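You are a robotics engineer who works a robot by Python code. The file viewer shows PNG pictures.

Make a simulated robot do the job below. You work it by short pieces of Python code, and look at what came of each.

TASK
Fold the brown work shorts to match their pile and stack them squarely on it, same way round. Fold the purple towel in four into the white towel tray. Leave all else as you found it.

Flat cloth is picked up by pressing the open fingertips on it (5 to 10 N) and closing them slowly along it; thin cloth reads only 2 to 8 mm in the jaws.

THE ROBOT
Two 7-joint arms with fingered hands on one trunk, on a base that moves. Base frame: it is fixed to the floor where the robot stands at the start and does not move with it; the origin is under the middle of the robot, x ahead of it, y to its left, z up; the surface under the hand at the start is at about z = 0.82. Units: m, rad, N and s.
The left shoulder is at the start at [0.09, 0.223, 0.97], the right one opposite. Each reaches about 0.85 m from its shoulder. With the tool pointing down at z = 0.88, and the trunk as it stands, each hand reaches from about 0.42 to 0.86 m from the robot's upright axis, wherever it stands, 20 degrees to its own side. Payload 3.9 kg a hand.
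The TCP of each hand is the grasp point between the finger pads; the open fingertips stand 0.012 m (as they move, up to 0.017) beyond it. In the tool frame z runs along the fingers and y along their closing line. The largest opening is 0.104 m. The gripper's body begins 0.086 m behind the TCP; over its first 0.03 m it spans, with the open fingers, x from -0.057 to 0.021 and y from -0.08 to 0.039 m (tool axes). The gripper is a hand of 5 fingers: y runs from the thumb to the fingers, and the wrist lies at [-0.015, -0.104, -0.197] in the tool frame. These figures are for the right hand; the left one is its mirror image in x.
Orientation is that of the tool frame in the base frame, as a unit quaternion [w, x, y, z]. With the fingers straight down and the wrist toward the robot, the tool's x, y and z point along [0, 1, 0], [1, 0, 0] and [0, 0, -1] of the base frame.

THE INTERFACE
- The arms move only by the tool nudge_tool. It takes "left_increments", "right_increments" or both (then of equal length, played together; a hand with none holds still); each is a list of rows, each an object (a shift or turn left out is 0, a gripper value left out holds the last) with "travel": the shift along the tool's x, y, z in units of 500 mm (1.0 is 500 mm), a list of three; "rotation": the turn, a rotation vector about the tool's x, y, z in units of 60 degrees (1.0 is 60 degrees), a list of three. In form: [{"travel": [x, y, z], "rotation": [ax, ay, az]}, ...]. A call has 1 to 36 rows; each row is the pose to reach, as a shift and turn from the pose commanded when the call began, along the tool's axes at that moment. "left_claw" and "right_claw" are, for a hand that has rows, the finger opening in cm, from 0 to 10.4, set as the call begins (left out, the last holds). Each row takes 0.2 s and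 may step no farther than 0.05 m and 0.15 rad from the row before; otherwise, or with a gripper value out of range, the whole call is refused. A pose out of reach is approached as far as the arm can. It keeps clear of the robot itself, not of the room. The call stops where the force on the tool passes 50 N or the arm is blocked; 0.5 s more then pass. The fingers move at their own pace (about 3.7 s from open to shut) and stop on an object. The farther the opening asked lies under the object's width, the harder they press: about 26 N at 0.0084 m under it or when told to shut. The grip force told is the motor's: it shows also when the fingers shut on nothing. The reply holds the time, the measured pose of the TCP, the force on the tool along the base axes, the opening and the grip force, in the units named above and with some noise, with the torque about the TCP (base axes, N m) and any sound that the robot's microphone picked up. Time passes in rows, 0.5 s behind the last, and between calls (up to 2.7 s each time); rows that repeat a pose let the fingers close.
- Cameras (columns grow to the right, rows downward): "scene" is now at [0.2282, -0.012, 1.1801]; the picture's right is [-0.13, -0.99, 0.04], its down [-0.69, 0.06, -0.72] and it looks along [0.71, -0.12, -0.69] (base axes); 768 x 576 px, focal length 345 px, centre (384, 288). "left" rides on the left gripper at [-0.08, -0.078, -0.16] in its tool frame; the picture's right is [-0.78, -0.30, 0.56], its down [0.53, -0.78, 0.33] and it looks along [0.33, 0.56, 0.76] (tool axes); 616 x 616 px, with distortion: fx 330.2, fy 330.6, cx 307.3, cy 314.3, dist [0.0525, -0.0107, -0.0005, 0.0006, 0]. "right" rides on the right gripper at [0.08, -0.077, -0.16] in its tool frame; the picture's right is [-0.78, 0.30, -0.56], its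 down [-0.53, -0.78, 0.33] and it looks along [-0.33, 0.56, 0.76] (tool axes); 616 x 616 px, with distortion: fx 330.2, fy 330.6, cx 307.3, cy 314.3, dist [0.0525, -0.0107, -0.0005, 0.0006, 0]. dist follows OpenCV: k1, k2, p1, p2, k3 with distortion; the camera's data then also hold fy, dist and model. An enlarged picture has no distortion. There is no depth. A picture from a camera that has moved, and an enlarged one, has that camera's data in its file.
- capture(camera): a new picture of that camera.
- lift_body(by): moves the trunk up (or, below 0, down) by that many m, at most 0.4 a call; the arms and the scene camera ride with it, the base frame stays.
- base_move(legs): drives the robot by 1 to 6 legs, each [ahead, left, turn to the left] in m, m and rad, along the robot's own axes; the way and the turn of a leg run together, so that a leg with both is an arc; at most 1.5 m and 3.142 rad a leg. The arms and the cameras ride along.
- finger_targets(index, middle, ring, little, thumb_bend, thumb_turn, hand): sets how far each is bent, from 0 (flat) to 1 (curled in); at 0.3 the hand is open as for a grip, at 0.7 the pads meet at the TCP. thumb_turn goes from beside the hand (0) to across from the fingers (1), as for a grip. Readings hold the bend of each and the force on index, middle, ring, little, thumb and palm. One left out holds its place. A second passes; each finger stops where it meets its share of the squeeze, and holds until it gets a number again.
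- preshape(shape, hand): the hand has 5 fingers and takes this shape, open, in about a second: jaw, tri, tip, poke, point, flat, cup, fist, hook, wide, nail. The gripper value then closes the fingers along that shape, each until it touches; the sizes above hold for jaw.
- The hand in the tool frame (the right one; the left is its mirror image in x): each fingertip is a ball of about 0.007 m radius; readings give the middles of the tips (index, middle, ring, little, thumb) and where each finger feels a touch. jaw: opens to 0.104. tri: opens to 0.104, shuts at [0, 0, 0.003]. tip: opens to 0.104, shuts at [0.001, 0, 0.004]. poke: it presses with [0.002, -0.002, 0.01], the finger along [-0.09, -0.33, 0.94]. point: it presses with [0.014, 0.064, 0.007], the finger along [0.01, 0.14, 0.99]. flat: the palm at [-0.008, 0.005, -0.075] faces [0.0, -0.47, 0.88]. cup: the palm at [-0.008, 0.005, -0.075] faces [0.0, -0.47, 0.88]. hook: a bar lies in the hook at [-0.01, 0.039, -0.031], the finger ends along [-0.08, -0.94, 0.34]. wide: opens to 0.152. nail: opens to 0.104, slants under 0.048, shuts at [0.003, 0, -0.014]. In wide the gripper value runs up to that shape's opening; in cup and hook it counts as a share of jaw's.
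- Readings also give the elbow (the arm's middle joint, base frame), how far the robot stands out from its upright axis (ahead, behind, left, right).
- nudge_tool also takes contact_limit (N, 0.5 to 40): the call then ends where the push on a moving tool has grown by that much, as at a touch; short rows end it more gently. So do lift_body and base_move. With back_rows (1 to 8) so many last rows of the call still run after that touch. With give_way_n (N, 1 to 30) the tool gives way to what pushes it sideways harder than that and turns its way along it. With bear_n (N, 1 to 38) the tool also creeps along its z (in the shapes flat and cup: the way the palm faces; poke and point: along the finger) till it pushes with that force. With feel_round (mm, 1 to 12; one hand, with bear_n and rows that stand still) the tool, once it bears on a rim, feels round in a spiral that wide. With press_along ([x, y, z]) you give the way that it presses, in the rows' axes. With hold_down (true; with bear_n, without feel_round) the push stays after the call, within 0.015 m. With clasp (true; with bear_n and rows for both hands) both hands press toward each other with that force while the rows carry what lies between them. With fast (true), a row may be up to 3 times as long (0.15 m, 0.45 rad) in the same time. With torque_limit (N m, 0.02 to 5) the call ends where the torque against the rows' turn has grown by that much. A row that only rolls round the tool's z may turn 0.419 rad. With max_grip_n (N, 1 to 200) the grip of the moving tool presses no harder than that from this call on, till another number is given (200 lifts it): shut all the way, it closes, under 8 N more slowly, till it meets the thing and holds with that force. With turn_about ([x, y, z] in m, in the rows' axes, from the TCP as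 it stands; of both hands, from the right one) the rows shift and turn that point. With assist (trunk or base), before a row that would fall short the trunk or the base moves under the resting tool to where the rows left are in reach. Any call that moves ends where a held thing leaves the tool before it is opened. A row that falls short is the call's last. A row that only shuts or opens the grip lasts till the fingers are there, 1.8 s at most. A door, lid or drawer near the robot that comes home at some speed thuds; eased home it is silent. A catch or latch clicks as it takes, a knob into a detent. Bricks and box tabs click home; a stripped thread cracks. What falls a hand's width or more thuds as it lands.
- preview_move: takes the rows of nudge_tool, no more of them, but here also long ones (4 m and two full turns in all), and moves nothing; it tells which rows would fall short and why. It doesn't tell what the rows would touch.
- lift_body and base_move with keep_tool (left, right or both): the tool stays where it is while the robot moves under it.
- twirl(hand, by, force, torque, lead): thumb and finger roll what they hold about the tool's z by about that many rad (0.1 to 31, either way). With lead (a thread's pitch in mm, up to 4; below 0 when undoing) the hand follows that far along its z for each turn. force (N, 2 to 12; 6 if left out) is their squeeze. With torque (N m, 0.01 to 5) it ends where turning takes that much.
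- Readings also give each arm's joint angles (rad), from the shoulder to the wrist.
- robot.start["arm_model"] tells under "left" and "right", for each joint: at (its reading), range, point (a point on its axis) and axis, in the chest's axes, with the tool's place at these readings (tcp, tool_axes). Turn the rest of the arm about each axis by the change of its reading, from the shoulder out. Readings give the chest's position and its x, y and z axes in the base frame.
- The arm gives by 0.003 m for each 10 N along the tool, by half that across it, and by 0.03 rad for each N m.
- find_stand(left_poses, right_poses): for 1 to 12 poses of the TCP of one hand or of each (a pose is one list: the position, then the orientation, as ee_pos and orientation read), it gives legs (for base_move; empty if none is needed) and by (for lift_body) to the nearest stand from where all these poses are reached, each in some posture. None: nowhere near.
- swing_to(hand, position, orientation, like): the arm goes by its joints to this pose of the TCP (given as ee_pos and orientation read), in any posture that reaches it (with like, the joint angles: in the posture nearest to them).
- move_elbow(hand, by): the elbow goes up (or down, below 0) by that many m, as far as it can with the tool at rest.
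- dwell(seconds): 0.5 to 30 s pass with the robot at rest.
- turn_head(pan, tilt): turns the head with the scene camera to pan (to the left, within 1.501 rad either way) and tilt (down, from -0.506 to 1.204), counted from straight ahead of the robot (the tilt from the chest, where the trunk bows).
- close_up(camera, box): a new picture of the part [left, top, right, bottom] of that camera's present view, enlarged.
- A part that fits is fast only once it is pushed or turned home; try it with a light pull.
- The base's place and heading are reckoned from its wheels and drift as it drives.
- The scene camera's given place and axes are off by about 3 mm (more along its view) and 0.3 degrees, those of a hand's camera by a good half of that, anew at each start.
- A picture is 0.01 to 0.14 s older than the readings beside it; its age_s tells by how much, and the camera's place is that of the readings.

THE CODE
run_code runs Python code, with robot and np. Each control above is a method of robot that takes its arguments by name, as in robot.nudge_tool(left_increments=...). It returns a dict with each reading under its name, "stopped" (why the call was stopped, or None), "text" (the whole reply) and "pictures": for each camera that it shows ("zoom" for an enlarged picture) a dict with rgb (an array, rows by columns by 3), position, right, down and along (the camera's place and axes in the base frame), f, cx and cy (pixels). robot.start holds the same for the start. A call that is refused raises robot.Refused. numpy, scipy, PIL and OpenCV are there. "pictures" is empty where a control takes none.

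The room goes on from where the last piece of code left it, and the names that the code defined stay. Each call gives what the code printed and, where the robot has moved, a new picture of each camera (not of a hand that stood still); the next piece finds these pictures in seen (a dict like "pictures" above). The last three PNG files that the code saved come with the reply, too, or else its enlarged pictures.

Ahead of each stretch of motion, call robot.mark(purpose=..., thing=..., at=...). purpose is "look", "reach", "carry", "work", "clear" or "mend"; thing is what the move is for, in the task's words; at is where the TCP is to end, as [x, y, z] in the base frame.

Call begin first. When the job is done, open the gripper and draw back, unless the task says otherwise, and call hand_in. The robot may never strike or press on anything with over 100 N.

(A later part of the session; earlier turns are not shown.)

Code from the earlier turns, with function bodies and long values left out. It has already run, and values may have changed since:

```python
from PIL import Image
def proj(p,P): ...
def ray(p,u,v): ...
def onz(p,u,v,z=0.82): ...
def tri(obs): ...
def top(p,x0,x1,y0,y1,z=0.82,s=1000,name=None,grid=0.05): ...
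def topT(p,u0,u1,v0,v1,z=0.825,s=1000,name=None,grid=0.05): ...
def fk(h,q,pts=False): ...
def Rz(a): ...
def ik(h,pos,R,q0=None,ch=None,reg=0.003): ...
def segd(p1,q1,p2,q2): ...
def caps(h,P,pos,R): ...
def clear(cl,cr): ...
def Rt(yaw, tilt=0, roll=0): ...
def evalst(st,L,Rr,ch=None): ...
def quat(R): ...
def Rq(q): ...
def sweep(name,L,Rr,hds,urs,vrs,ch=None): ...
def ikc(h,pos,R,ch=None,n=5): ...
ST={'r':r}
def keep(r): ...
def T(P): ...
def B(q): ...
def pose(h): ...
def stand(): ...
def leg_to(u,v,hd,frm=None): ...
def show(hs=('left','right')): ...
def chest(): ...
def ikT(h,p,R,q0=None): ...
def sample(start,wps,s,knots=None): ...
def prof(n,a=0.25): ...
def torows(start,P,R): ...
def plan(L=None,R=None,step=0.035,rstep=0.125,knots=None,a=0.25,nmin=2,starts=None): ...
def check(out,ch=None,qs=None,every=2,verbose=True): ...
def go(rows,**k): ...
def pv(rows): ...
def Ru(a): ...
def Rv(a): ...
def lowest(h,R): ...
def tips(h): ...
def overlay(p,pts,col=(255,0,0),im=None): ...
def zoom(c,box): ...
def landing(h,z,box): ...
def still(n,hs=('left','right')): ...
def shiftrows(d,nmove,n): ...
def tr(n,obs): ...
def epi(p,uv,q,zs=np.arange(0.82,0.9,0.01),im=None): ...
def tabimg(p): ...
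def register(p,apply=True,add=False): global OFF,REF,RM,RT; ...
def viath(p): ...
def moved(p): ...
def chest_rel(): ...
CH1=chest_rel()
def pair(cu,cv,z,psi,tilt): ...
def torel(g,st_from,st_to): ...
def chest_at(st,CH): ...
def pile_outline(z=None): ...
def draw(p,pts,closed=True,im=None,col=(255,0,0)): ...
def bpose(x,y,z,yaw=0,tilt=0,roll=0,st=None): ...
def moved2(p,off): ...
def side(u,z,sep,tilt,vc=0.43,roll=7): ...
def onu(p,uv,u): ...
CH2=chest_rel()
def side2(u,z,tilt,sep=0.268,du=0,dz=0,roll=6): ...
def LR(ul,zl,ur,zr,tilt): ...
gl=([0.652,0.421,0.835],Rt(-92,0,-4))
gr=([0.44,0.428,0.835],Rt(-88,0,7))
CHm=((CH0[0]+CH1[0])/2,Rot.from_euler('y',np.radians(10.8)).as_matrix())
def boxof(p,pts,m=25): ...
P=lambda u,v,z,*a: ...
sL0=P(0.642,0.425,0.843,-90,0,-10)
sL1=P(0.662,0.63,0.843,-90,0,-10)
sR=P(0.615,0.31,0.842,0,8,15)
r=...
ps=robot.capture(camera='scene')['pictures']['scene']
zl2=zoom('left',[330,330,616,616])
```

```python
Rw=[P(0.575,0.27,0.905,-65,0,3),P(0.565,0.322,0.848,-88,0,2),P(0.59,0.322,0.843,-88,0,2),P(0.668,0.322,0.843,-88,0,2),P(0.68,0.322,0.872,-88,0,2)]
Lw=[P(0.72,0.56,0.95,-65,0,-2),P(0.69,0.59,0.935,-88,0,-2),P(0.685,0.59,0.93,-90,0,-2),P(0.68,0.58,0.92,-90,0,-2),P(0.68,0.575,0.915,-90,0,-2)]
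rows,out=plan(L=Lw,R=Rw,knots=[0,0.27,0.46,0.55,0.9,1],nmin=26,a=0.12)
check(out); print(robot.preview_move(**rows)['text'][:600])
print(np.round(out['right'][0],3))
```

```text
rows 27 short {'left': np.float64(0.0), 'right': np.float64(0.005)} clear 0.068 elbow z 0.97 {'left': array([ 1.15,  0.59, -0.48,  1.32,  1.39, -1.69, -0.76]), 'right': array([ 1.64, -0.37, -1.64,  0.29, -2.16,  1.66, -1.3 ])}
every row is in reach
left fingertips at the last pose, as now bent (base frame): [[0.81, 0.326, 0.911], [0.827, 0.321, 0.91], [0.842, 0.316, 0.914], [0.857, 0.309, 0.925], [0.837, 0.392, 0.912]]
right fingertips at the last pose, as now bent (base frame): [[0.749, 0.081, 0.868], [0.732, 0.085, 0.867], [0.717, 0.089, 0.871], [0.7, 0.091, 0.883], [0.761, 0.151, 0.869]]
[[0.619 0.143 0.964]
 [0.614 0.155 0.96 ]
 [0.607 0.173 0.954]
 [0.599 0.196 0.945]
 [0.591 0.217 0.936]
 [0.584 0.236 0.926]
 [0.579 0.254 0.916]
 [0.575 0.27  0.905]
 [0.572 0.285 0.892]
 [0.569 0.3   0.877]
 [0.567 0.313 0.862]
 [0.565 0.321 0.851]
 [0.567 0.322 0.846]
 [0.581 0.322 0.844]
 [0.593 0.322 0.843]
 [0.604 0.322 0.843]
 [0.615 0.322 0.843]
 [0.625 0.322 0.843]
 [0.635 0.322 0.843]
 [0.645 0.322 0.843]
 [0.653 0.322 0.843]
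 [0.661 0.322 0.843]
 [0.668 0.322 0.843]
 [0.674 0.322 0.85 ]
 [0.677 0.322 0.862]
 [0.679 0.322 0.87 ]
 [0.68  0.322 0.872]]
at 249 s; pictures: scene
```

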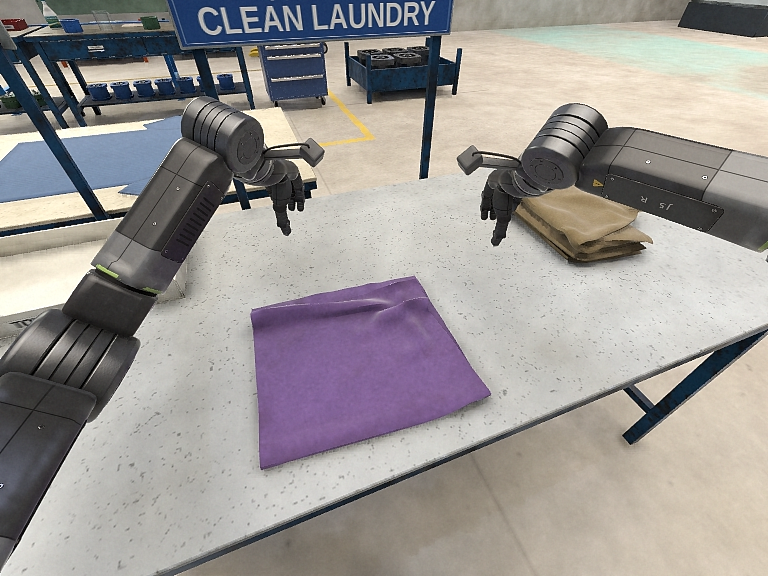

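```python
Rw=[P(0.578,0.265,0.905,-48,0,3),P(0.562,0.318,0.848,-62,0,2),P(0.585,0.318,0.843,-62,0,2),P(0.66,0.318,0.843,-62,0,2),P(0.67,0.318,0.872,-62,0,2)]
rows,out=plan(L=Lw,R=Rw,knots=[0,0.27,0.46,0.55,0.9,1],nmin=26,a=0.12)
check(out); t=robot.preview_move(**rows)['text']; print(t[:100])
if 'fall short' not in t:
    robot.mark(purpose='work',thing='purple towel',at=B(Rw[-1][0]).tolist())
    go(rows,left_claw=7.5,right_claw=7.5)
    zs=zoom('scene',[220,240,520,480]); Image.fromarray(zs['rgb']).save('z.png')
```

```text
rows 26 short {'left': np.float64(0.0), 'right': np.float64(0.0)} clear 0.072 elbow z 0.97 {'left': array([ 1.15,  0.59, -0.48,  1.32,  1.39, -1.69, -0.76]), 'right': array([ 1.73, -0.03, -1.77,  0.96, -2.06,  1.51, -1.36])}
every row is in reach
left fingertips at the last pose, as now bent (base frame): [[0.81, 0.326, 0.9
["left joints allow a turn about the tool's z of: [1.047, -3.84]", "right joints allow a turn about the tool's z of: [0.524, -1.396]"]
t 255.4 stand [  0.062   0.549 -20.091]
left [0.6812 0.5747 0.9151] yaw -90.1 z [-0.04 -0.   -1.  ] F [-0.4  0.3 -0.1] open 0.077 grip 0.1 ff [0.1, 0.1, 0.0, 0.1, 0.1, 0.0] 
    q [1.155, 0.599, -0.496, 1.325, 1.4, -1.681, -0.749] elbow [0.48 0.83 0.97]
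right [0.6707 0.3182 0.8719] yaw -61.8 z [ 0.03  0.01 -1.  ] F [ 0.2  0.1 -0.2] open 0.075 grip 0.1 ff [0.0, 0.0, 0.1, 0.0, 0.1, 0.0] 
    q [1.733, -0.021, -1.77, 0.977, -2.063, 1.517, -1.354] elbow [0.34 0.24 1.11]
at 255 s; pictures: scene, right, left, z.png
```

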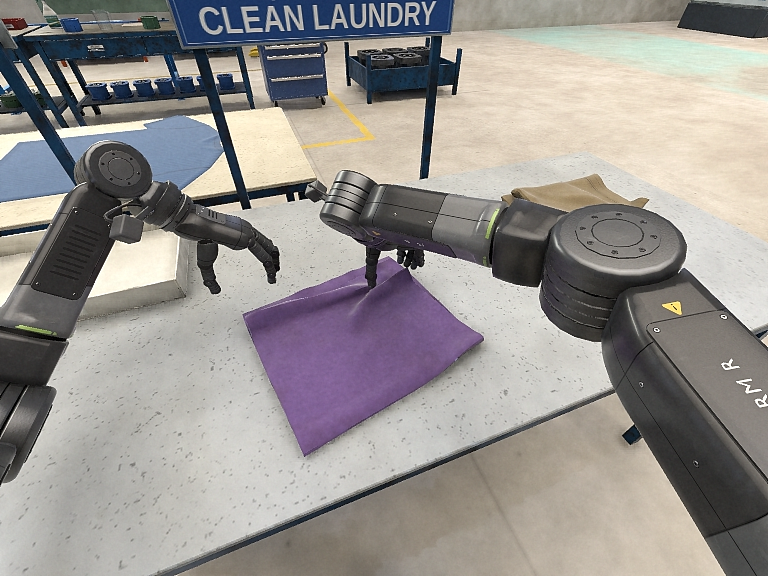

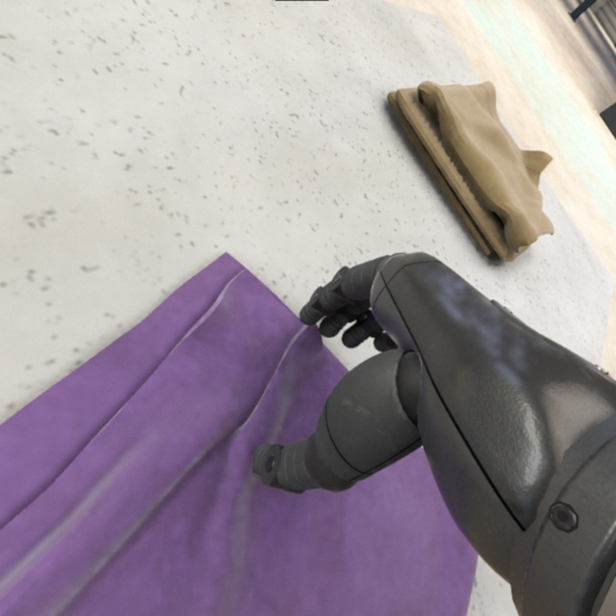

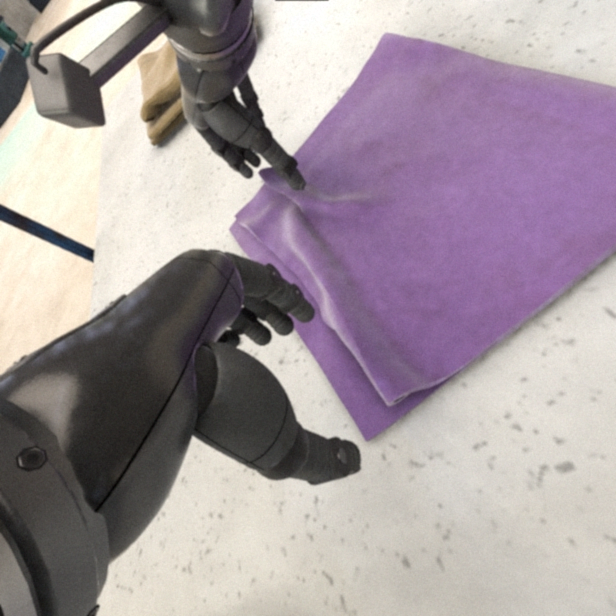

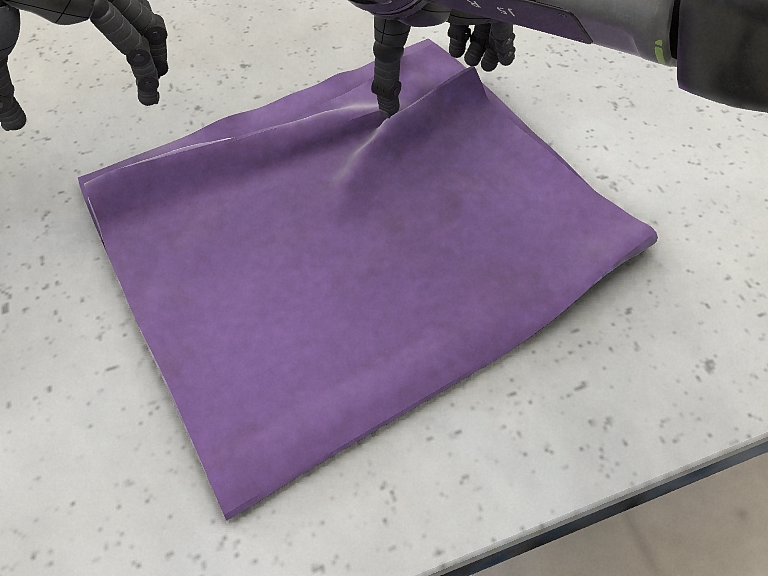

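```python
ps=seen['scene']; pl=seen['left']; pr=seen['right']
a=topT(zs,0.35,0.8,0.15,0.68,z=0.829,s=1700,name='t.png')
zl3=zoom('left',[200,130,480,460]); zr3=zoom('right',[0,230,360,616])
b=topT(zl3,0.56,0.78,0.22,0.66,z=0.829,s=2200,grid=0.02); c=topT(zr3,0.56,0.78,0.22,0.66,z=0.829,s=2200,grid=0.02)
Image.fromarray(np.vstack([b,c])).save('t2.png'); Image.fromarray(zl3['rgb']).save('left.png')
print(T(zl3['position']),T(zr3['position']))
```

```text
[0.6071 0.6534 1.0781] [0.6997 0.4219 1.0342]
at 255 s; pictures: t.png, t2.png, left.png
```

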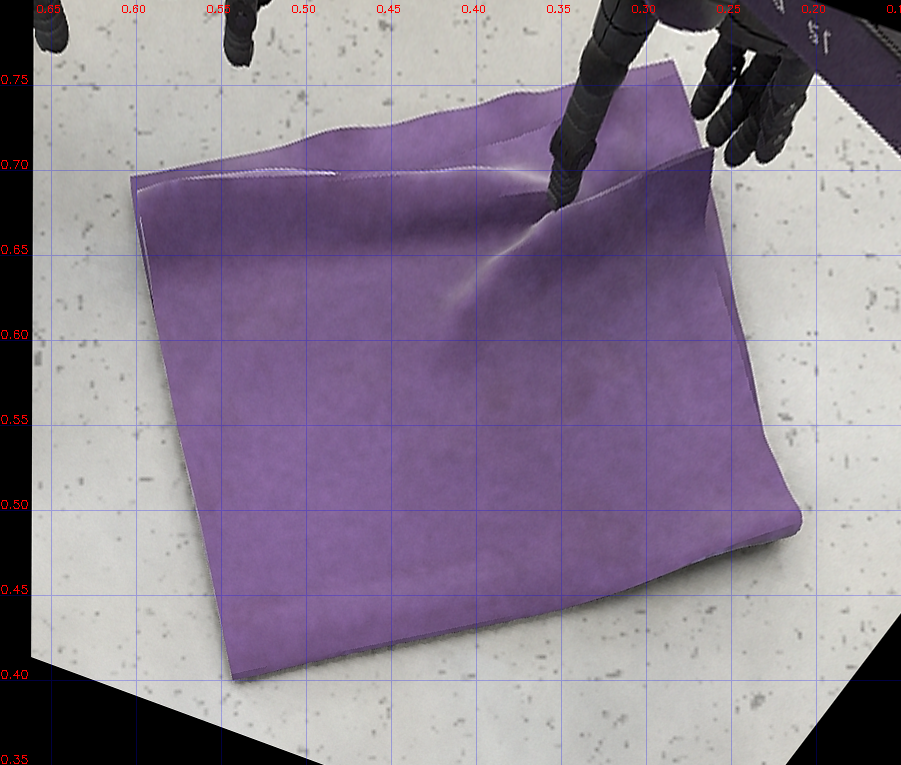

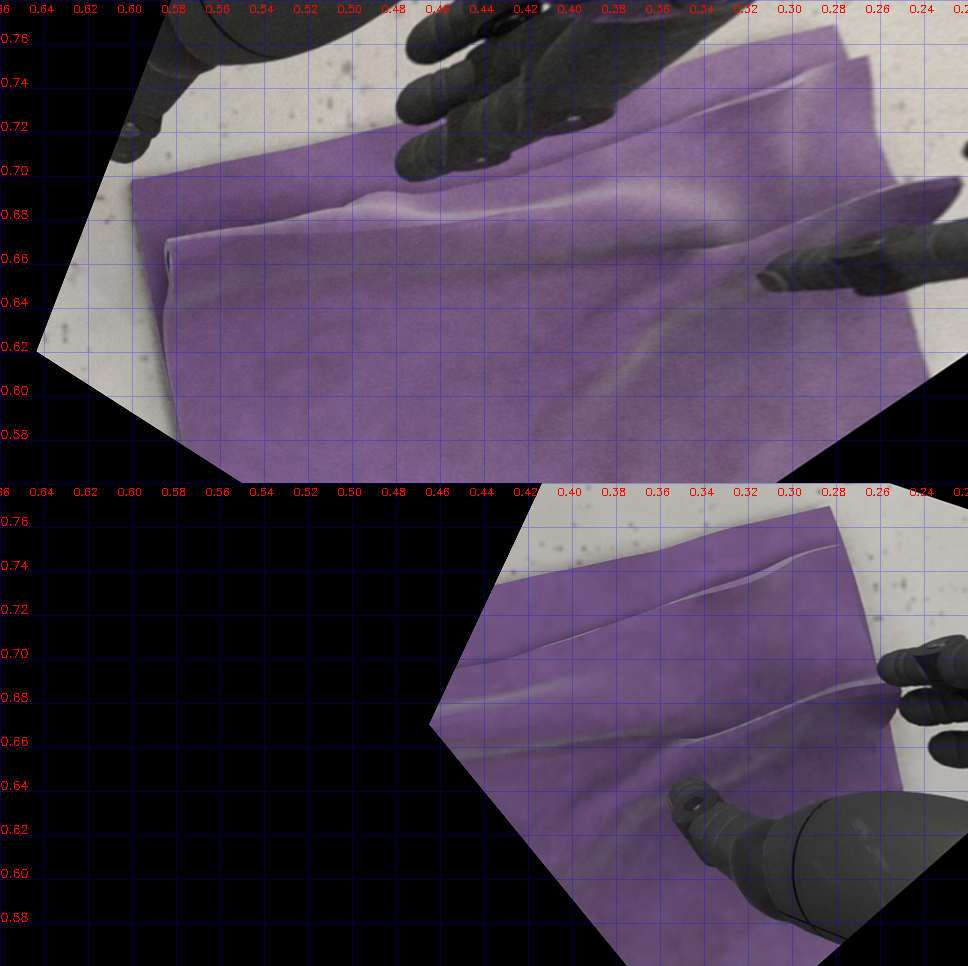

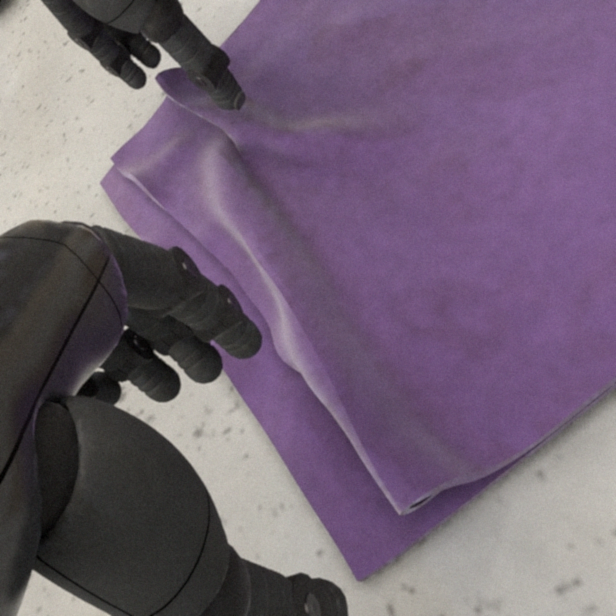

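```python
e=np.array([np.cos(np.radians(12)),np.sin(np.radians(12)),0])
gr=P(0.481,0.388,0.846,-77,0,7); m0=P(0.6965,0.440,0.868,-78,0,-3)
Rw=[P(0.655,0.32,0.897,-63,0,2),P(0.53,0.36,0.89,-72,0,6),P(0.483,0.387,0.865,-77,0,7),gr]
Lw=[P(0.683,0.573,0.915,-90,0,-2),P(0.695,0.52,0.905,-84,0,-3),P(0.697,0.46,0.885,-79,0,-3),m0]
rows,out=plan(L=Lw,R=Rw,knots=[0,0.15,0.55,0.82,1],nmin=15,a=0.25)
check(out); t=robot.preview_move(**rows)['text']; print(t[:100])
if 'fall short' not in t:
    robot.mark(purpose='reach',thing='purple towel',at=B(gr[0]).tolist())
    go(rows)
    robot.mark(purpose='work',thing='purple towel',at=B(gr[0]-[0,0,0.008]).tolist())
    go(still(5,('right',)),bear_n=8,hold_down=True)
    im,p=landing('left',0.832,[200,200,480,560]); Image.fromarray(np.asarray(im)).save('left.png')
```

```text
rows 15 short {'left': np.float64(0.0), 'right': np.float64(0.0)} clear 0.013 elbow z 0.96 {'left': array([ 1.2 ,  0.32, -0.63,  1.13,  1.15, -1.43, -0.53]), 'right': array([ 1.69,  0.12, -1.75,  1.81, -2.  ,  1.92, -0.46])}
every row is in reach
left fingertips at the last pose, as now bent (base frame): [[0.792, 0.181, 0.
["left joints allow a turn about the tool's z of: [0.698, -2.618]", "right joints allow a turn about the tool's z of: [3.84, -2.618]"]
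t 258.7 stand [  0.062   0.549 -20.091]
left [0.6964 0.4397 0.8677] yaw -78.2 z [-0.05 -0.   -1.  ] F [-0.8  0.3 -0.4] open 0.077 grip 0.1 ff [0.1, 0.1, 0.0, 0.1, 0.0, 0.1] 
    q [1.199, 0.323, -0.634, 1.134, 1.15, -1.442, -0.525] elbow [0.48 0.73 0.97]
right [0.4809 0.3881 0.8457] yaw -77.1 z [ 0.12  0.02 -0.99] F [0.4 0.2 0. ] open 0.075 grip 0.1 ff [0.1, 0.0, 0.0, 0.1, 0.0, 0.0] 
    q [1.843, 0.075, -1.906, 1.806, -1.854, 1.77, -0.391] elbow [0.33 0.21 1.14]
["right joints allow a turn about the tool's z of: [3.84, -2.618]"]
t 260.3 stand [  0.062   0.549 -20.091]
right [0.4822 0.388  0.8368] yaw -77.1 z [ 0.12  0.02 -0.99] F [-0.1  0.1  6.8] open 0.0729 grip 0.0 ff [0.1, 0.0, 0.1, 0.1, 0.0, 0.0] 
    q [1.827, 0.068, -1.922, 1.794, -1.871, 1.761, -0.387] elbow [0.33 0.21 1.14]
at 260 s; pictures: scene, right, left, left.png
```

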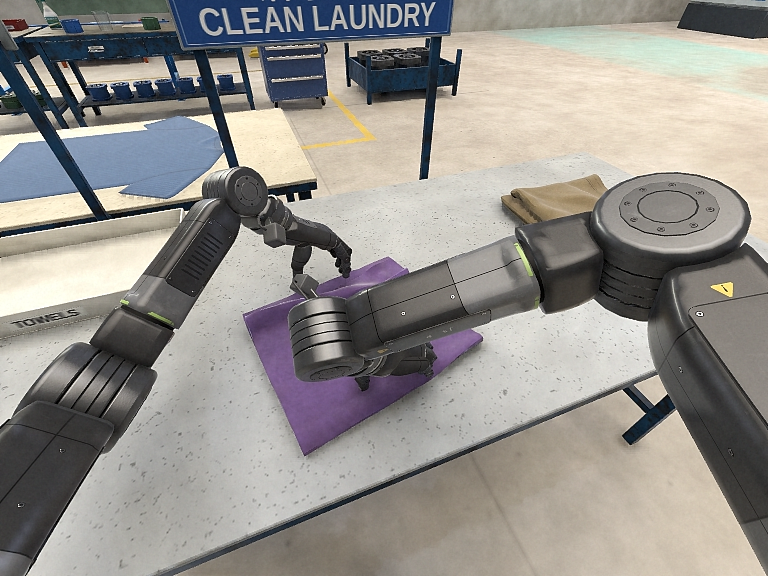

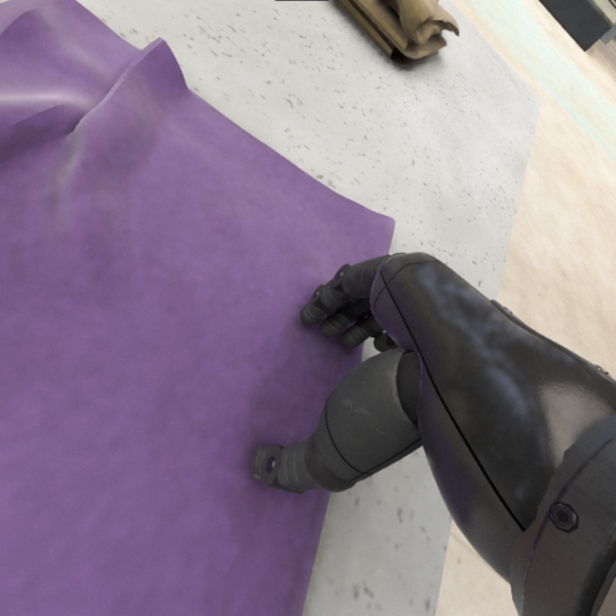

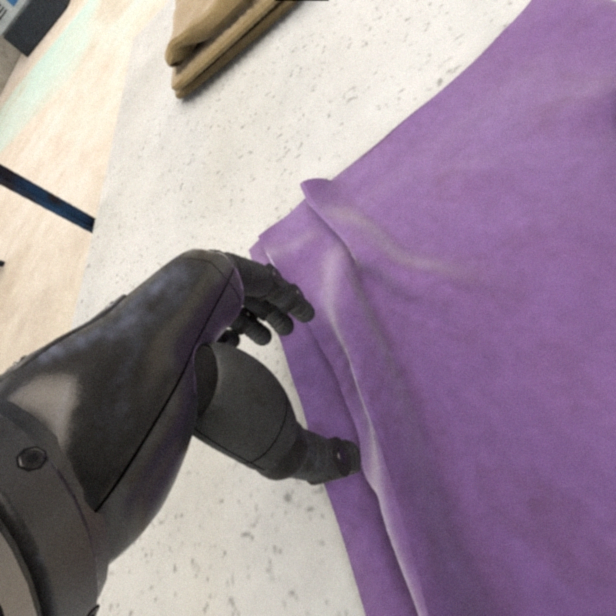

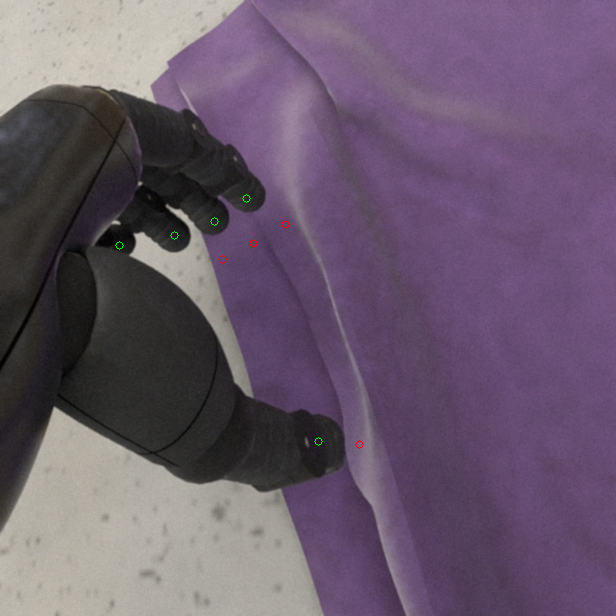

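```python
c0=np.array([0.6955,0.440,0.0]); Rm_=Rt(-78,0,1)
W=lambda d,z:(c0+d*e+[0,0,z],Rm_)
rows,out=plan(L=[W(0,0.846),W(0,0.8395),W(0.015,0.8395),W(0.031,0.8395)],knots=[0,0.25,0.45,0.72,1],nmin=12,a=0.12)
check(out); t=robot.preview_move(**rows)['text']; print(t[:100])
if 'fall short' not in t:
    robot.mark(purpose='work',thing='purple towel',at=B(W(0.031,0.8395)[0]).tolist())
    go(rows); show(('right',))
```

```text
rows 12 short {'left': np.float64(0.0), 'right': np.float64(0.0)} clear -0.002 elbow z 0.95 {'left': array([ 1.2 ,  0.31, -0.65,  1.01,  1.12, -1.34, -0.65]), 'right': array([ 1.82,  0.07, -1.92,  1.79, -1.87,  1.76, -0.39])}
every row is in reach
left fingertips at the last pose, as now bent (base frame): [[0.822, 0.178, 0.
["left joints allow a turn about the tool's z of: [0.524, -2.269]"]
t 263.2 stand [  0.062   0.549 -20.091]
left [0.7257 0.4466 0.8394] yaw -77.9 z [ 0.02  0.   -1.  ] F [-0.5  0.2  0.1] open 0.0775 grip 0.1 ff [0.0, 0.0, 0.0, 0.0, 0.0, 0.1] 
    q [1.187, 0.316, -0.642, 1.044, 1.108, -1.34, -0.639] elbow [0.48 0.73 0.96]
t 263.2 stand [  0.062   0.549 -20.091]
right [0.4832 0.3878 0.8368] yaw -77.1 z [ 0.12  0.02 -0.99] F [ 0.8 -1.4  8.3] open 0.0529 grip 0.5 ff [0.0, 0.0, 0.1, 0.1, 0.1, 0.1] 
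    q [1.827, 0.066, -1.922, 1.791, -1.871, 1.761, -0.389] elbow [0.33 0.21 1.14]
at 263 s; pictures: scene, right, left
```

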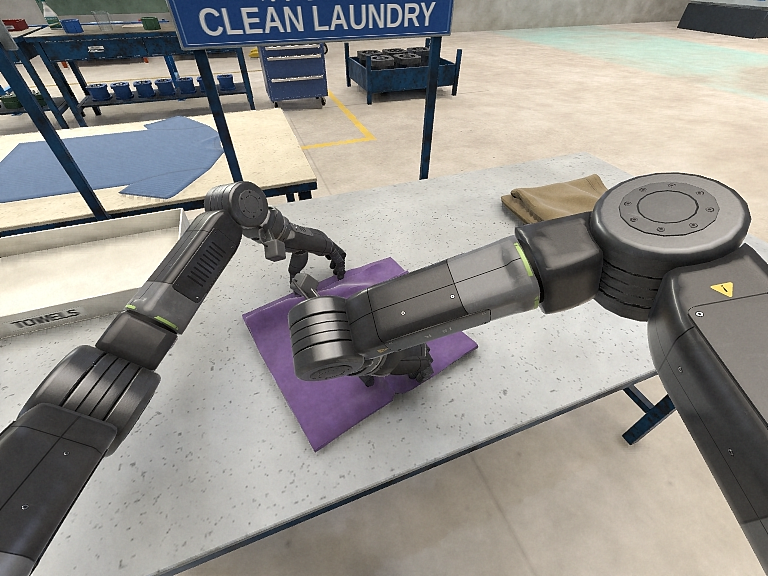

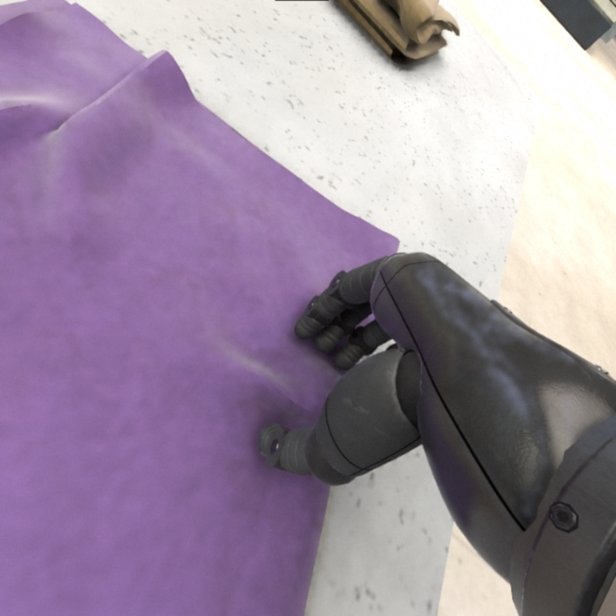

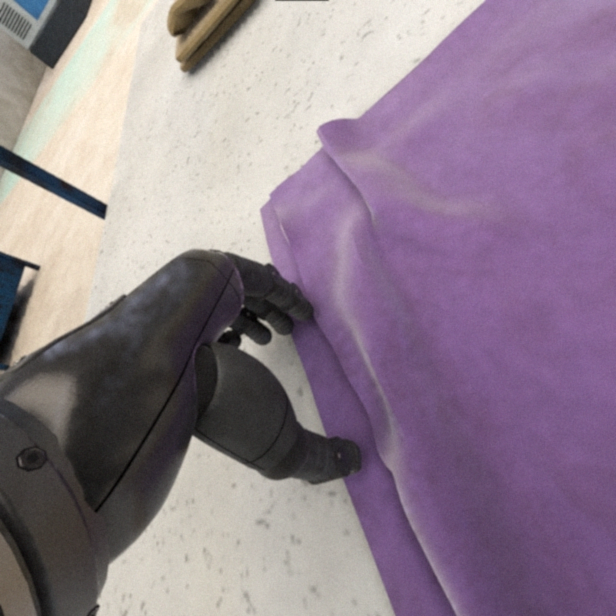

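```python
print(ST['r']['text'])
zl4=zoom('left',[200,100,560,616]); Image.fromarray(zl4['rgb']).save('left.png')
topT(zl4,0.56,0.78,0.22,0.66,z=0.829,s=2200,grid=0.02,name='t2.png')
zs=zoom('scene',[220,240,520,480]); topT(zs,0.35,0.8,0.15,0.68,z=0.829,s=1700,name='t.png')
print(tips('left'),tips('right'))
```

```text
t: 263.2
left_ee_pos: [0.8316, 0.2215, 0.8394]
left_orientation: [0.002, 0.999, -0.044, 0.012]
left_force: [-0.4, 0.3, 0.1]
left_wrist_torque: [-0.07, -0.05, 0.03]
left_opening: 0.0775
left_gripper_force: 0.1
left_shape: jaw
left_bend: [0.4, 0.41, 0.41, 0.42, 0.4, 0.99]
left_finger forces: [0.0, 0.0, 0.0, 0.0, 0.0, 0.1]
left_fingertips: [[-0.0065, 0.0453, 0.0036], [0.0115, 0.0446, 0.0037], [0.027, 0.045, 0.0003], [0.0417, 0.045, -0.0128], [-0.0002, -0.0453, 0.0029]]
left_joint angles: [1.187, 0.316, -0.642, 1.044, 1.108, -1.34, -0.639]
left_elbow: [0.682, 0.567, 0.96]
right_ee_pos: [0.5825, 0.2369, 0.8368]
right_orientation: [0.006, 0.997, -0.037, 0.06]
right_force: [0.3, -1.6, 8.3]
right_still pressing with: 8
right_wrist_torque: [-0.08, 0.11, -0.05]
right_opening: 0.0529
right_gripper_force: 0.5
right_shape: jaw
right_bend: [0.5, 0.5, 0.54, 0.55, 0.5, 1.0]
right_finger forces: [0.0, 0.0, 0.1, 0.1, 0.1, 0.1]
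right_fingertips: [[0.0053, 0.033, 0.0043], [-0.0112, 0.0326, 0.0033], [-0.0263, 0.0285, -0.0002], [-0.042, 0.0293, -0.0121], [0.0015, -0.0348, 0.0027]]
right_joint angles: [1.827, 0.066, -1.922, 1.791, -1.871, 1.761, -0.389]
right_elbow: [0.387, 0.113, 1.137]
left joints allow a turn about the tool's z of: [0.524, -2.269]
trunk travel left (down, up): [-0.216, 0.176]
robot x, y, heading: [0.2276, 0.5153, -0.65]
stands out: [0.72, 0.41, 0.39, 0.29]
chest position: [0.2365, 0.514, 1.1]
chest axes: [[0.7897, -0.6031, -0.1126], [0.6069, 0.7948, -0.0007], [0.0899, -0.0678, 0.9936]]
head pan, tilt: [0.0, 0.648]
[[0.729  0.4009 0.8358]
 [0.7464 0.4054 0.8361]
 [0.7616 0.4082 0.8399]
 [0.7756 0.4113 0.8533]
 [0.7161 0.4908 0.8364]] [[0.4962 0.3569 0.8334]
 [0.48   0.3536 0.8324]
 [0.464  0.3542 0.8341]
 [0.4476 0.3497 0.844 ]
 [0.4772 0.4221 0.834 ]]
at 263 s; pictures: left.png, t2.png, t.png
```

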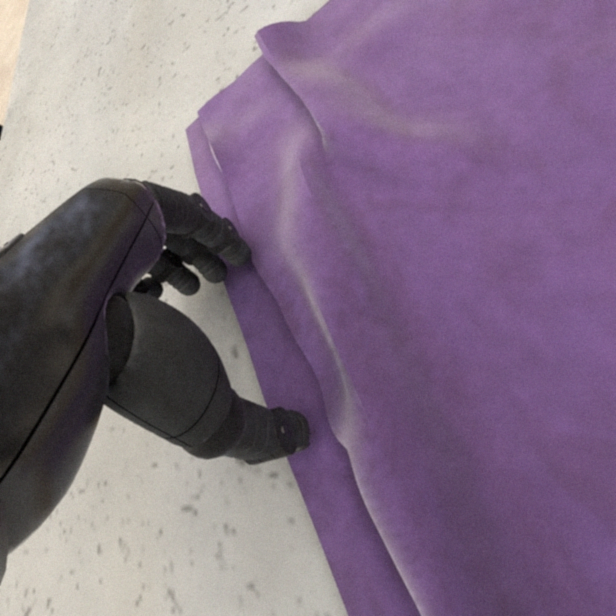

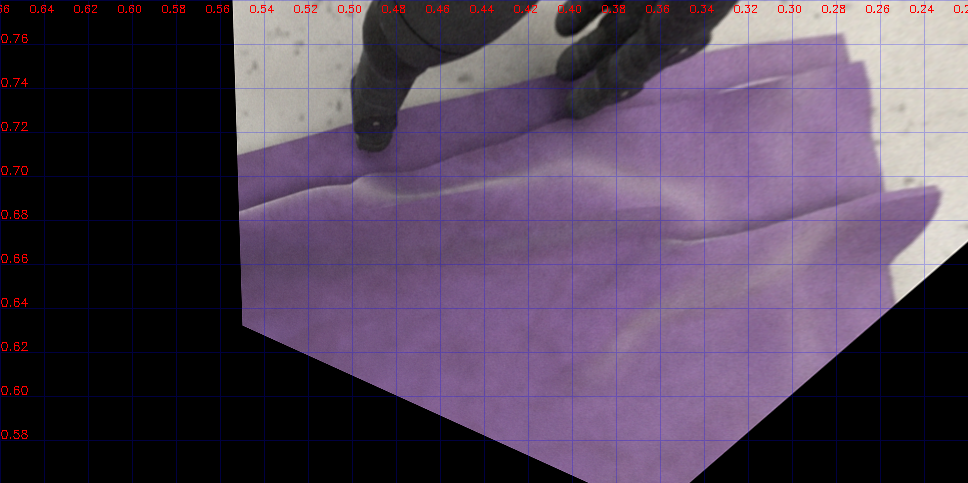

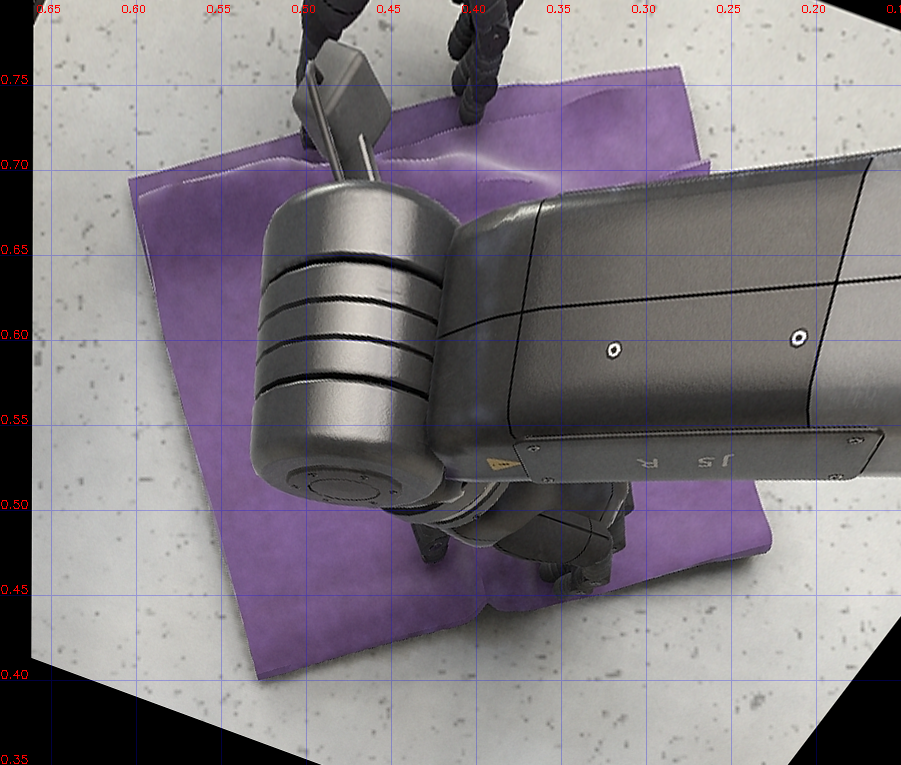

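```python
gl=P(0.688,0.430,0.845,-79,0,-4)
rows,out=plan(L=[P(0.724,0.446,0.855,-78,0,0),P(0.70,0.434,0.863,-79,0,-3),P(0.688,0.430,0.856,-79,0,-4),gl],nmin=7,a=0.2)
check(out); t=robot.preview_move(**rows)['text']; print(t[:60])
if 'fall short' not in t:
    robot.mark(purpose='reach',thing='purple towel',at=B(gl[0]-[0,0,0.008]).tolist())
    go(rows)
    go(still(4,('left',)),bear_n=9); show(('right',))
```

```text
rows 7 short {'left': np.float64(0.0), 'right': np.float64(0.0)} clear 0.003 elbow z 0.95 {'left': array([ 1.16,  0.3 , -0.64,  1.11,  1.15, -1.41, -0.55]), 'right': array([ 1.83,  0.07, -1.92,  1.78, -1.87,  1.76, -0.4 ])}
every row is in reach
left fingertips at the last pose, as n
["left joints allow a turn about the tool's z of: [0.698, -2.443]"]
t 265.4 stand [  0.062   0.549 -20.091]
left [0.6878 0.4297 0.8454] yaw -78.9 z [-0.07 -0.02 -1.  ] F [-0.4  0.2  0.2] open 0.0772 grip 0.0 ff [0.1, 0.0, 0.0, 0.1, 0.1, 0.1] 
    q [1.157, 0.302, -0.63, 1.124, 1.145, -1.41, -0.546] elbow [0.48 0.73 0.95]
["left joints allow a turn about the tool's z of: [0.698, -2.443]"]
t 266.4 stand [  0.062   0.549 -20.091]
left [0.6879 0.4289 0.8372] yaw -78.9 z [-0.07 -0.02 -1.  ] F [-1.   1.2  6.5] open 0.077 grip 0.0 ff [0.0, 0.0, 0.1, 0.1, 0.0, 0.0] 
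    q [1.143, 0.3, -0.63, 1.117, 1.141, -1.391, -0.559] elbow [0.48 0.73 0.95]
t 266.4 stand [  0.062   0.549 -20.091]
right [0.483  0.388  0.8369] yaw -77.1 z [ 0.12  0.02 -0.99] F [ 1.5 -1.5  7.3] open 0.0519 grip 0.1 ff [0.1, 0.0, 0.0, 0.0, 0.0, 0.0] 
    q [1.827, 0.066, -1.922, 1.789, -1.873, 1.759, -0.389] elbow [0.33 0.21 1.14]
at 266 s; pictures: scene, left
```

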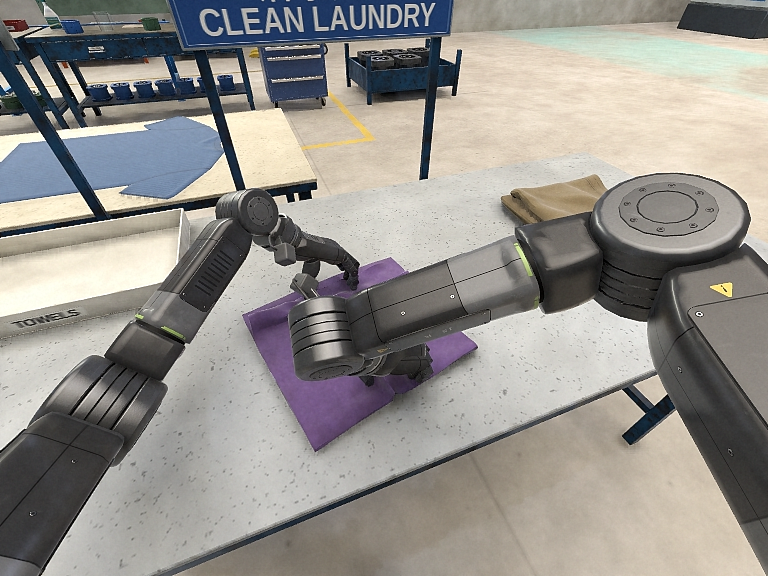

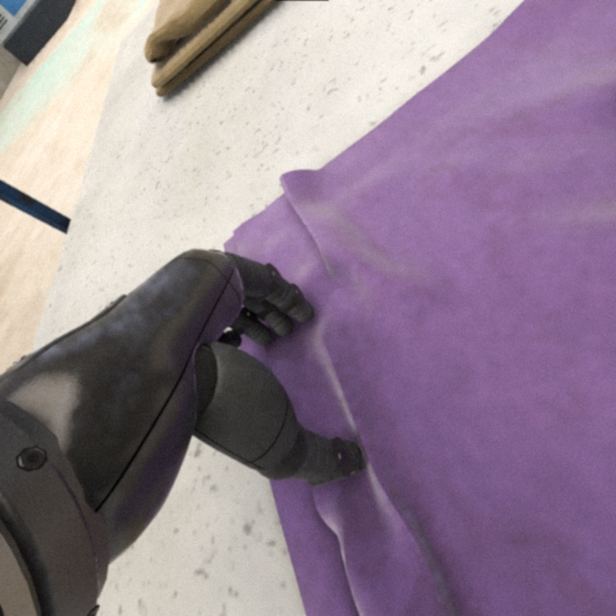

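```python
robot.mark(purpose='work',thing='purple towel',at=B(pose('left')[0]).tolist())
r=go(still(15),left_claw=0,right_claw=0,bear_n=9)
print(r['left_fingertips'],r['right_fingertips'])
zs=zoom('scene',[220,240,520,480]); Image.fromarray(zs['rgb']).save('z.png')
```

```text
["left joints allow a turn about the tool's z of: [0.698, -2.443]", "right joints allow a turn about the tool's z of: [3.84, -2.618]"]
t 274.7 stand [  0.062   0.549 -20.091]
left [0.6877 0.4288 0.8367] yaw -78.9 z [-0.06 -0.02 -1.  ] F [-1.5  1.3  9. ] open 0.076 grip 0.0 ff [0.0, 0.0, 0.1, 0.0, 0.0, 0.1] 
    q [1.141, 0.298, -0.628, 1.117, 1.141, -1.388, -0.562] elbow [0.47 0.73 0.95]
right [0.4826 0.3879 0.8375] yaw -77.1 z [ 0.12  0.02 -0.99] F [ 0.6 -1.6  8.4] open 0.0097 grip 26.4 ff [0.0, 0.0, 0.1, 0.0, 0.0, 0.1] 
    q [1.827, 0.068, -1.92, 1.789, -1.873, 1.758, -0.391] elbow [0.33 0.21 1.14]
[[-0.006, 0.0436, 0.0044], [0.0115, 0.0455, 0.0042], [0.027, 0.045, 0.0003], [0.0417, 0.045, -0.0128], [-0.0006, -0.0445, 0.0035]] [[0.0082, 0.0142, 0.0047], [-0.0107, 0.0124, 0.0045], [-0.0275, 0.0055, -0.0001], [-0.042, 0.0067, -0.0119], [0.0038, -0.0082, 0.0015]]
at 275 s; pictures: scene, right, z.png
```

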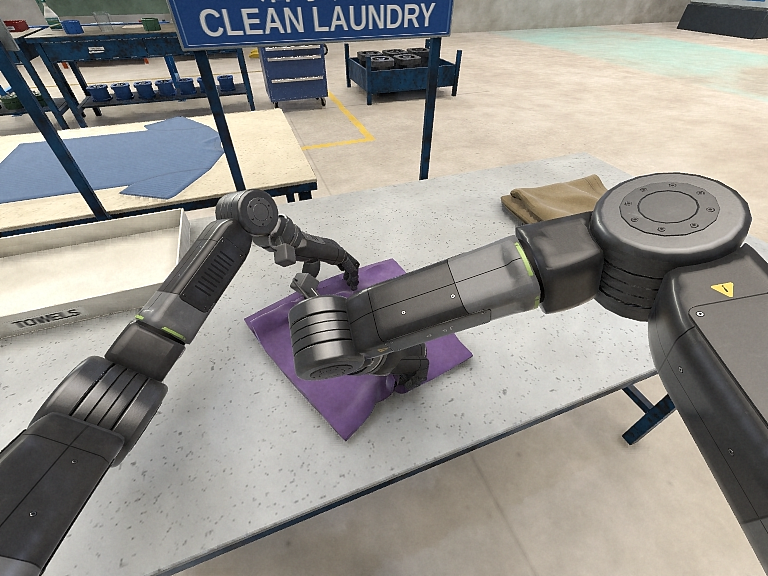

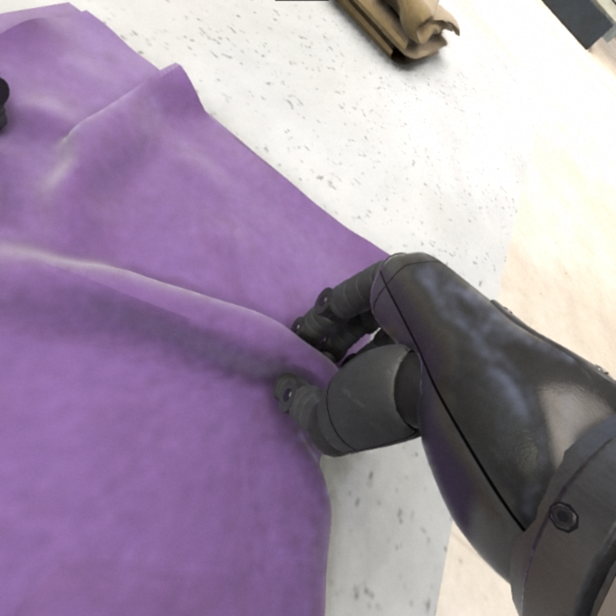

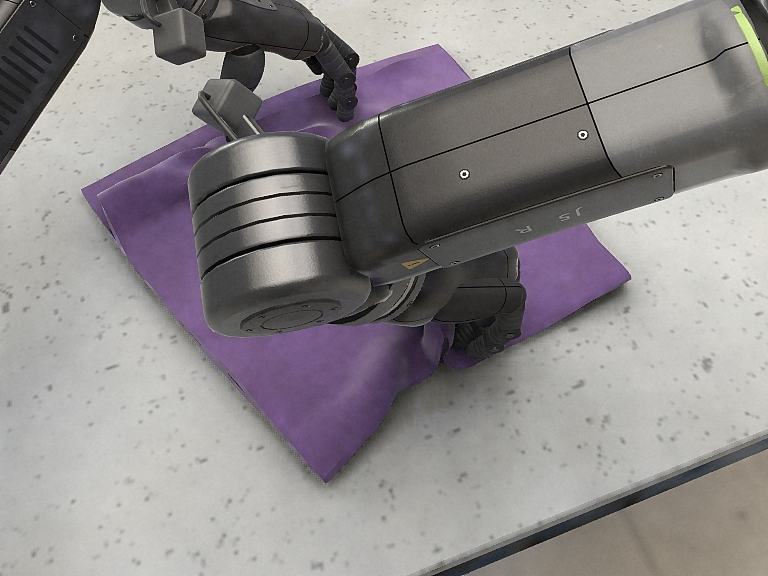

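```python
print(r['text'])
pl=robot.capture(camera='left')['pictures']['left']; Image.fromarray(pl['rgb']).save('left.png')
```

```text
t: 274.7
left_ee_pos: [0.79, 0.2157, 0.8367]
left_orientation: [0.004, 0.998, -0.053, -0.034]
left_force: [-1.0, 1.7, 9.0]
left_mean force: [-0.49, 2.07, 9.03]
left_wrist_torque: [-0.14, -0.03, 0.04]
left_opening: 0.076
left_gripper_force: 0.0
left_shape: jaw
left_bend: [0.41, 0.41, 0.41, 0.42, 0.41, 0.99]
left_finger forces: [0.0, 0.0, 0.1, 0.0, 0.0, 0.1]
left_fingertips: [[-0.006, 0.0436, 0.0044], [0.0115, 0.0455, 0.0042], [0.027, 0.045, 0.0003], [0.0417, 0.045, -0.0128], [-0.0006, -0.0445, 0.0035]]
left_joint angles: [1.141, 0.298, -0.628, 1.117, 1.141, -1.388, -0.562]
left_elbow: [0.675, 0.566, 0.947]
right_ee_pos: [0.582, 0.2371, 0.8375]
right_orientation: [0.005, 0.997, -0.037, 0.061]
right_force: [0.1, -1.7, 8.4]
right_mean force: [-0.15, -1.66, 9.02]
right_wrist_torque: [-0.08, 0.07, -0.02]
right_opening: 0.0097
right_gripper_force: 26.4
right_shape: jaw
right_bend: [0.64, 0.66, 0.7, 0.71, 0.66, 1.0]
right_finger forces: [0.0, 0.0, 0.1, 0.0, 0.0, 0.1]
right_fingertips: [[0.0082, 0.0142, 0.0047], [-0.0107, 0.0124, 0.0045], [-0.0275, 0.0055, -0.0001], [-0.042, 0.0067, -0.0119], [0.0038, -0.0082, 0.0015]]
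right_joint angles: [1.827, 0.068, -1.92, 1.789, -1.873, 1.758, -0.391]
right_elbow: [0.387, 0.113, 1.137]
left joints allow a turn about the tool's z of: [0.698, -2.443]
right joints allow a turn about the tool's z of: [3.84, -2.618]
trunk travel left (down, up): [-0.216, 0.176]
robot x, y, heading: [0.2276, 0.5153, -0.65]
stands out: [0.7, 0.41, 0.39, 0.29]
chest position: [0.2351, 0.5147, 1.1001]
chest axes: [[0.7898, -0.6032, -0.1111], [0.6069, 0.7948, -0.0005], [0.0886, -0.0671, 0.9938]]
head pan, tilt: [0.0, 0.648]
at 275 s; pictures: left.png
```

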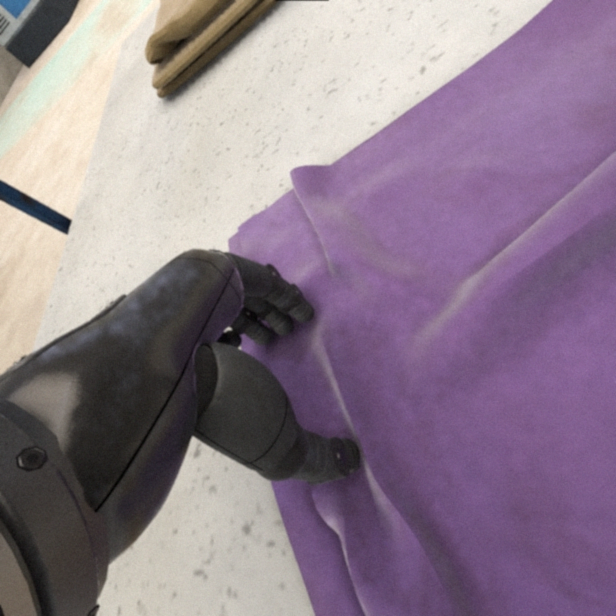

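```python
robot.mark(purpose='mend',thing='purple towel',at=B(pose('left')[0]).tolist())
r=go(still(12,('left',)),left_claw=0,bear_n=7)
print(r['left_fingertips'],r['left_bend']); show(('right',))
```

```text
["left joints allow a turn about the tool's z of: [0.698, -2.443]"]
t 277.7 stand [  0.062   0.549 -20.091]
left [0.6877 0.4287 0.8371] yaw -78.9 z [-0.06 -0.02 -1.  ] F [-0.3  0.2  7.1] open 0.0742 grip 0.0 ff [0.0, 0.0, 0.1, 0.1, 0.0, 0.1] 
    q [1.14, 0.3, -0.627, 1.121, 1.14, -1.388, -0.559] elbow [0.47 0.73 0.95]
[[-0.006, 0.0436, 0.0044], [0.0115, 0.0455, 0.0042], [0.027, 0.045, 0.0003], [0.0417, 0.045, -0.0128], [0.0001, -0.0463, 0.0016]] [0.41, 0.41, 0.41, 0.42, 0.42, 0.99]
t 277.7 stand [  0.062   0.549 -20.091]
right [0.4827 0.388  0.8375] yaw -77.1 z [ 0.12  0.02 -0.99] F [ 0.3 -1.5  8.4] open 0.0097 grip 26.3 ff [0.0, 0.1, 0.0, 0.0, 0.1, 0.0] 
    q [1.827, 0.068, -1.92, 1.791, -1.871, 1.759, -0.389] elbow [0.33 0.21 1.14]
at 278 s; pictures: scene
```

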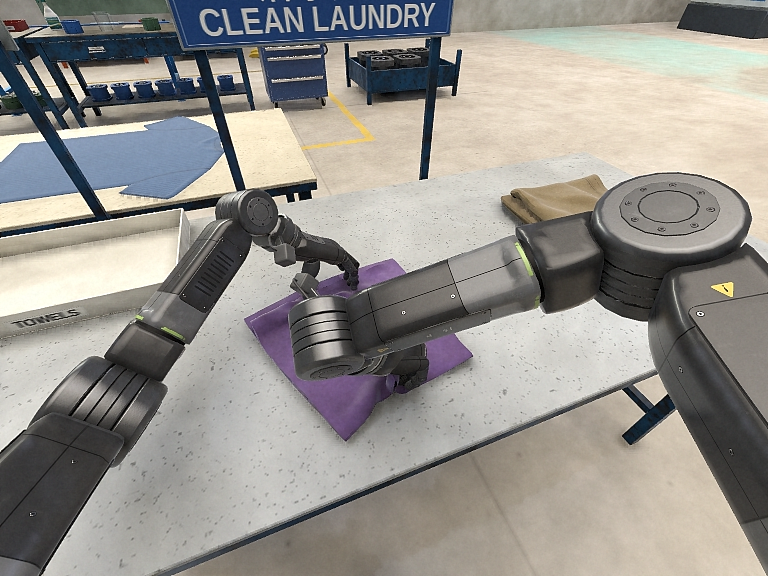

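```python
r=go(still(4,('left',)),left_claw=6.0,bear_n=4)
print(r['left_fingertips'],r['left_bend'])
```

```text
["left joints allow a turn about the tool's z of: [0.698, -2.269]"]
t 283.4 stand [  0.062   0.549 -20.091]
left [0.688  0.4287 0.8374] yaw -78.9 z [-0.07 -0.02 -1.  ] F [-0.9  0.1  3.4] open 0.0709 grip 0.0 ff [0.0, 0.0, 0.0, 0.0, 0.0, 0.1] 
    q [1.145, 0.298, -0.628, 1.115, 1.141, -1.393, -0.559] elbow [0.48 0.73 0.95]
[[-0.006, 0.0446, 0.0023], [0.0113, 0.0453, 0.0036], [0.027, 0.045, 0.0003], [0.0417, 0.045, -0.0128], [0.0001, -0.0463, 0.0016]] [0.42, 0.41, 0.41, 0.42, 0.42, 0.99]
at 283 s; pictures: scene, left
```

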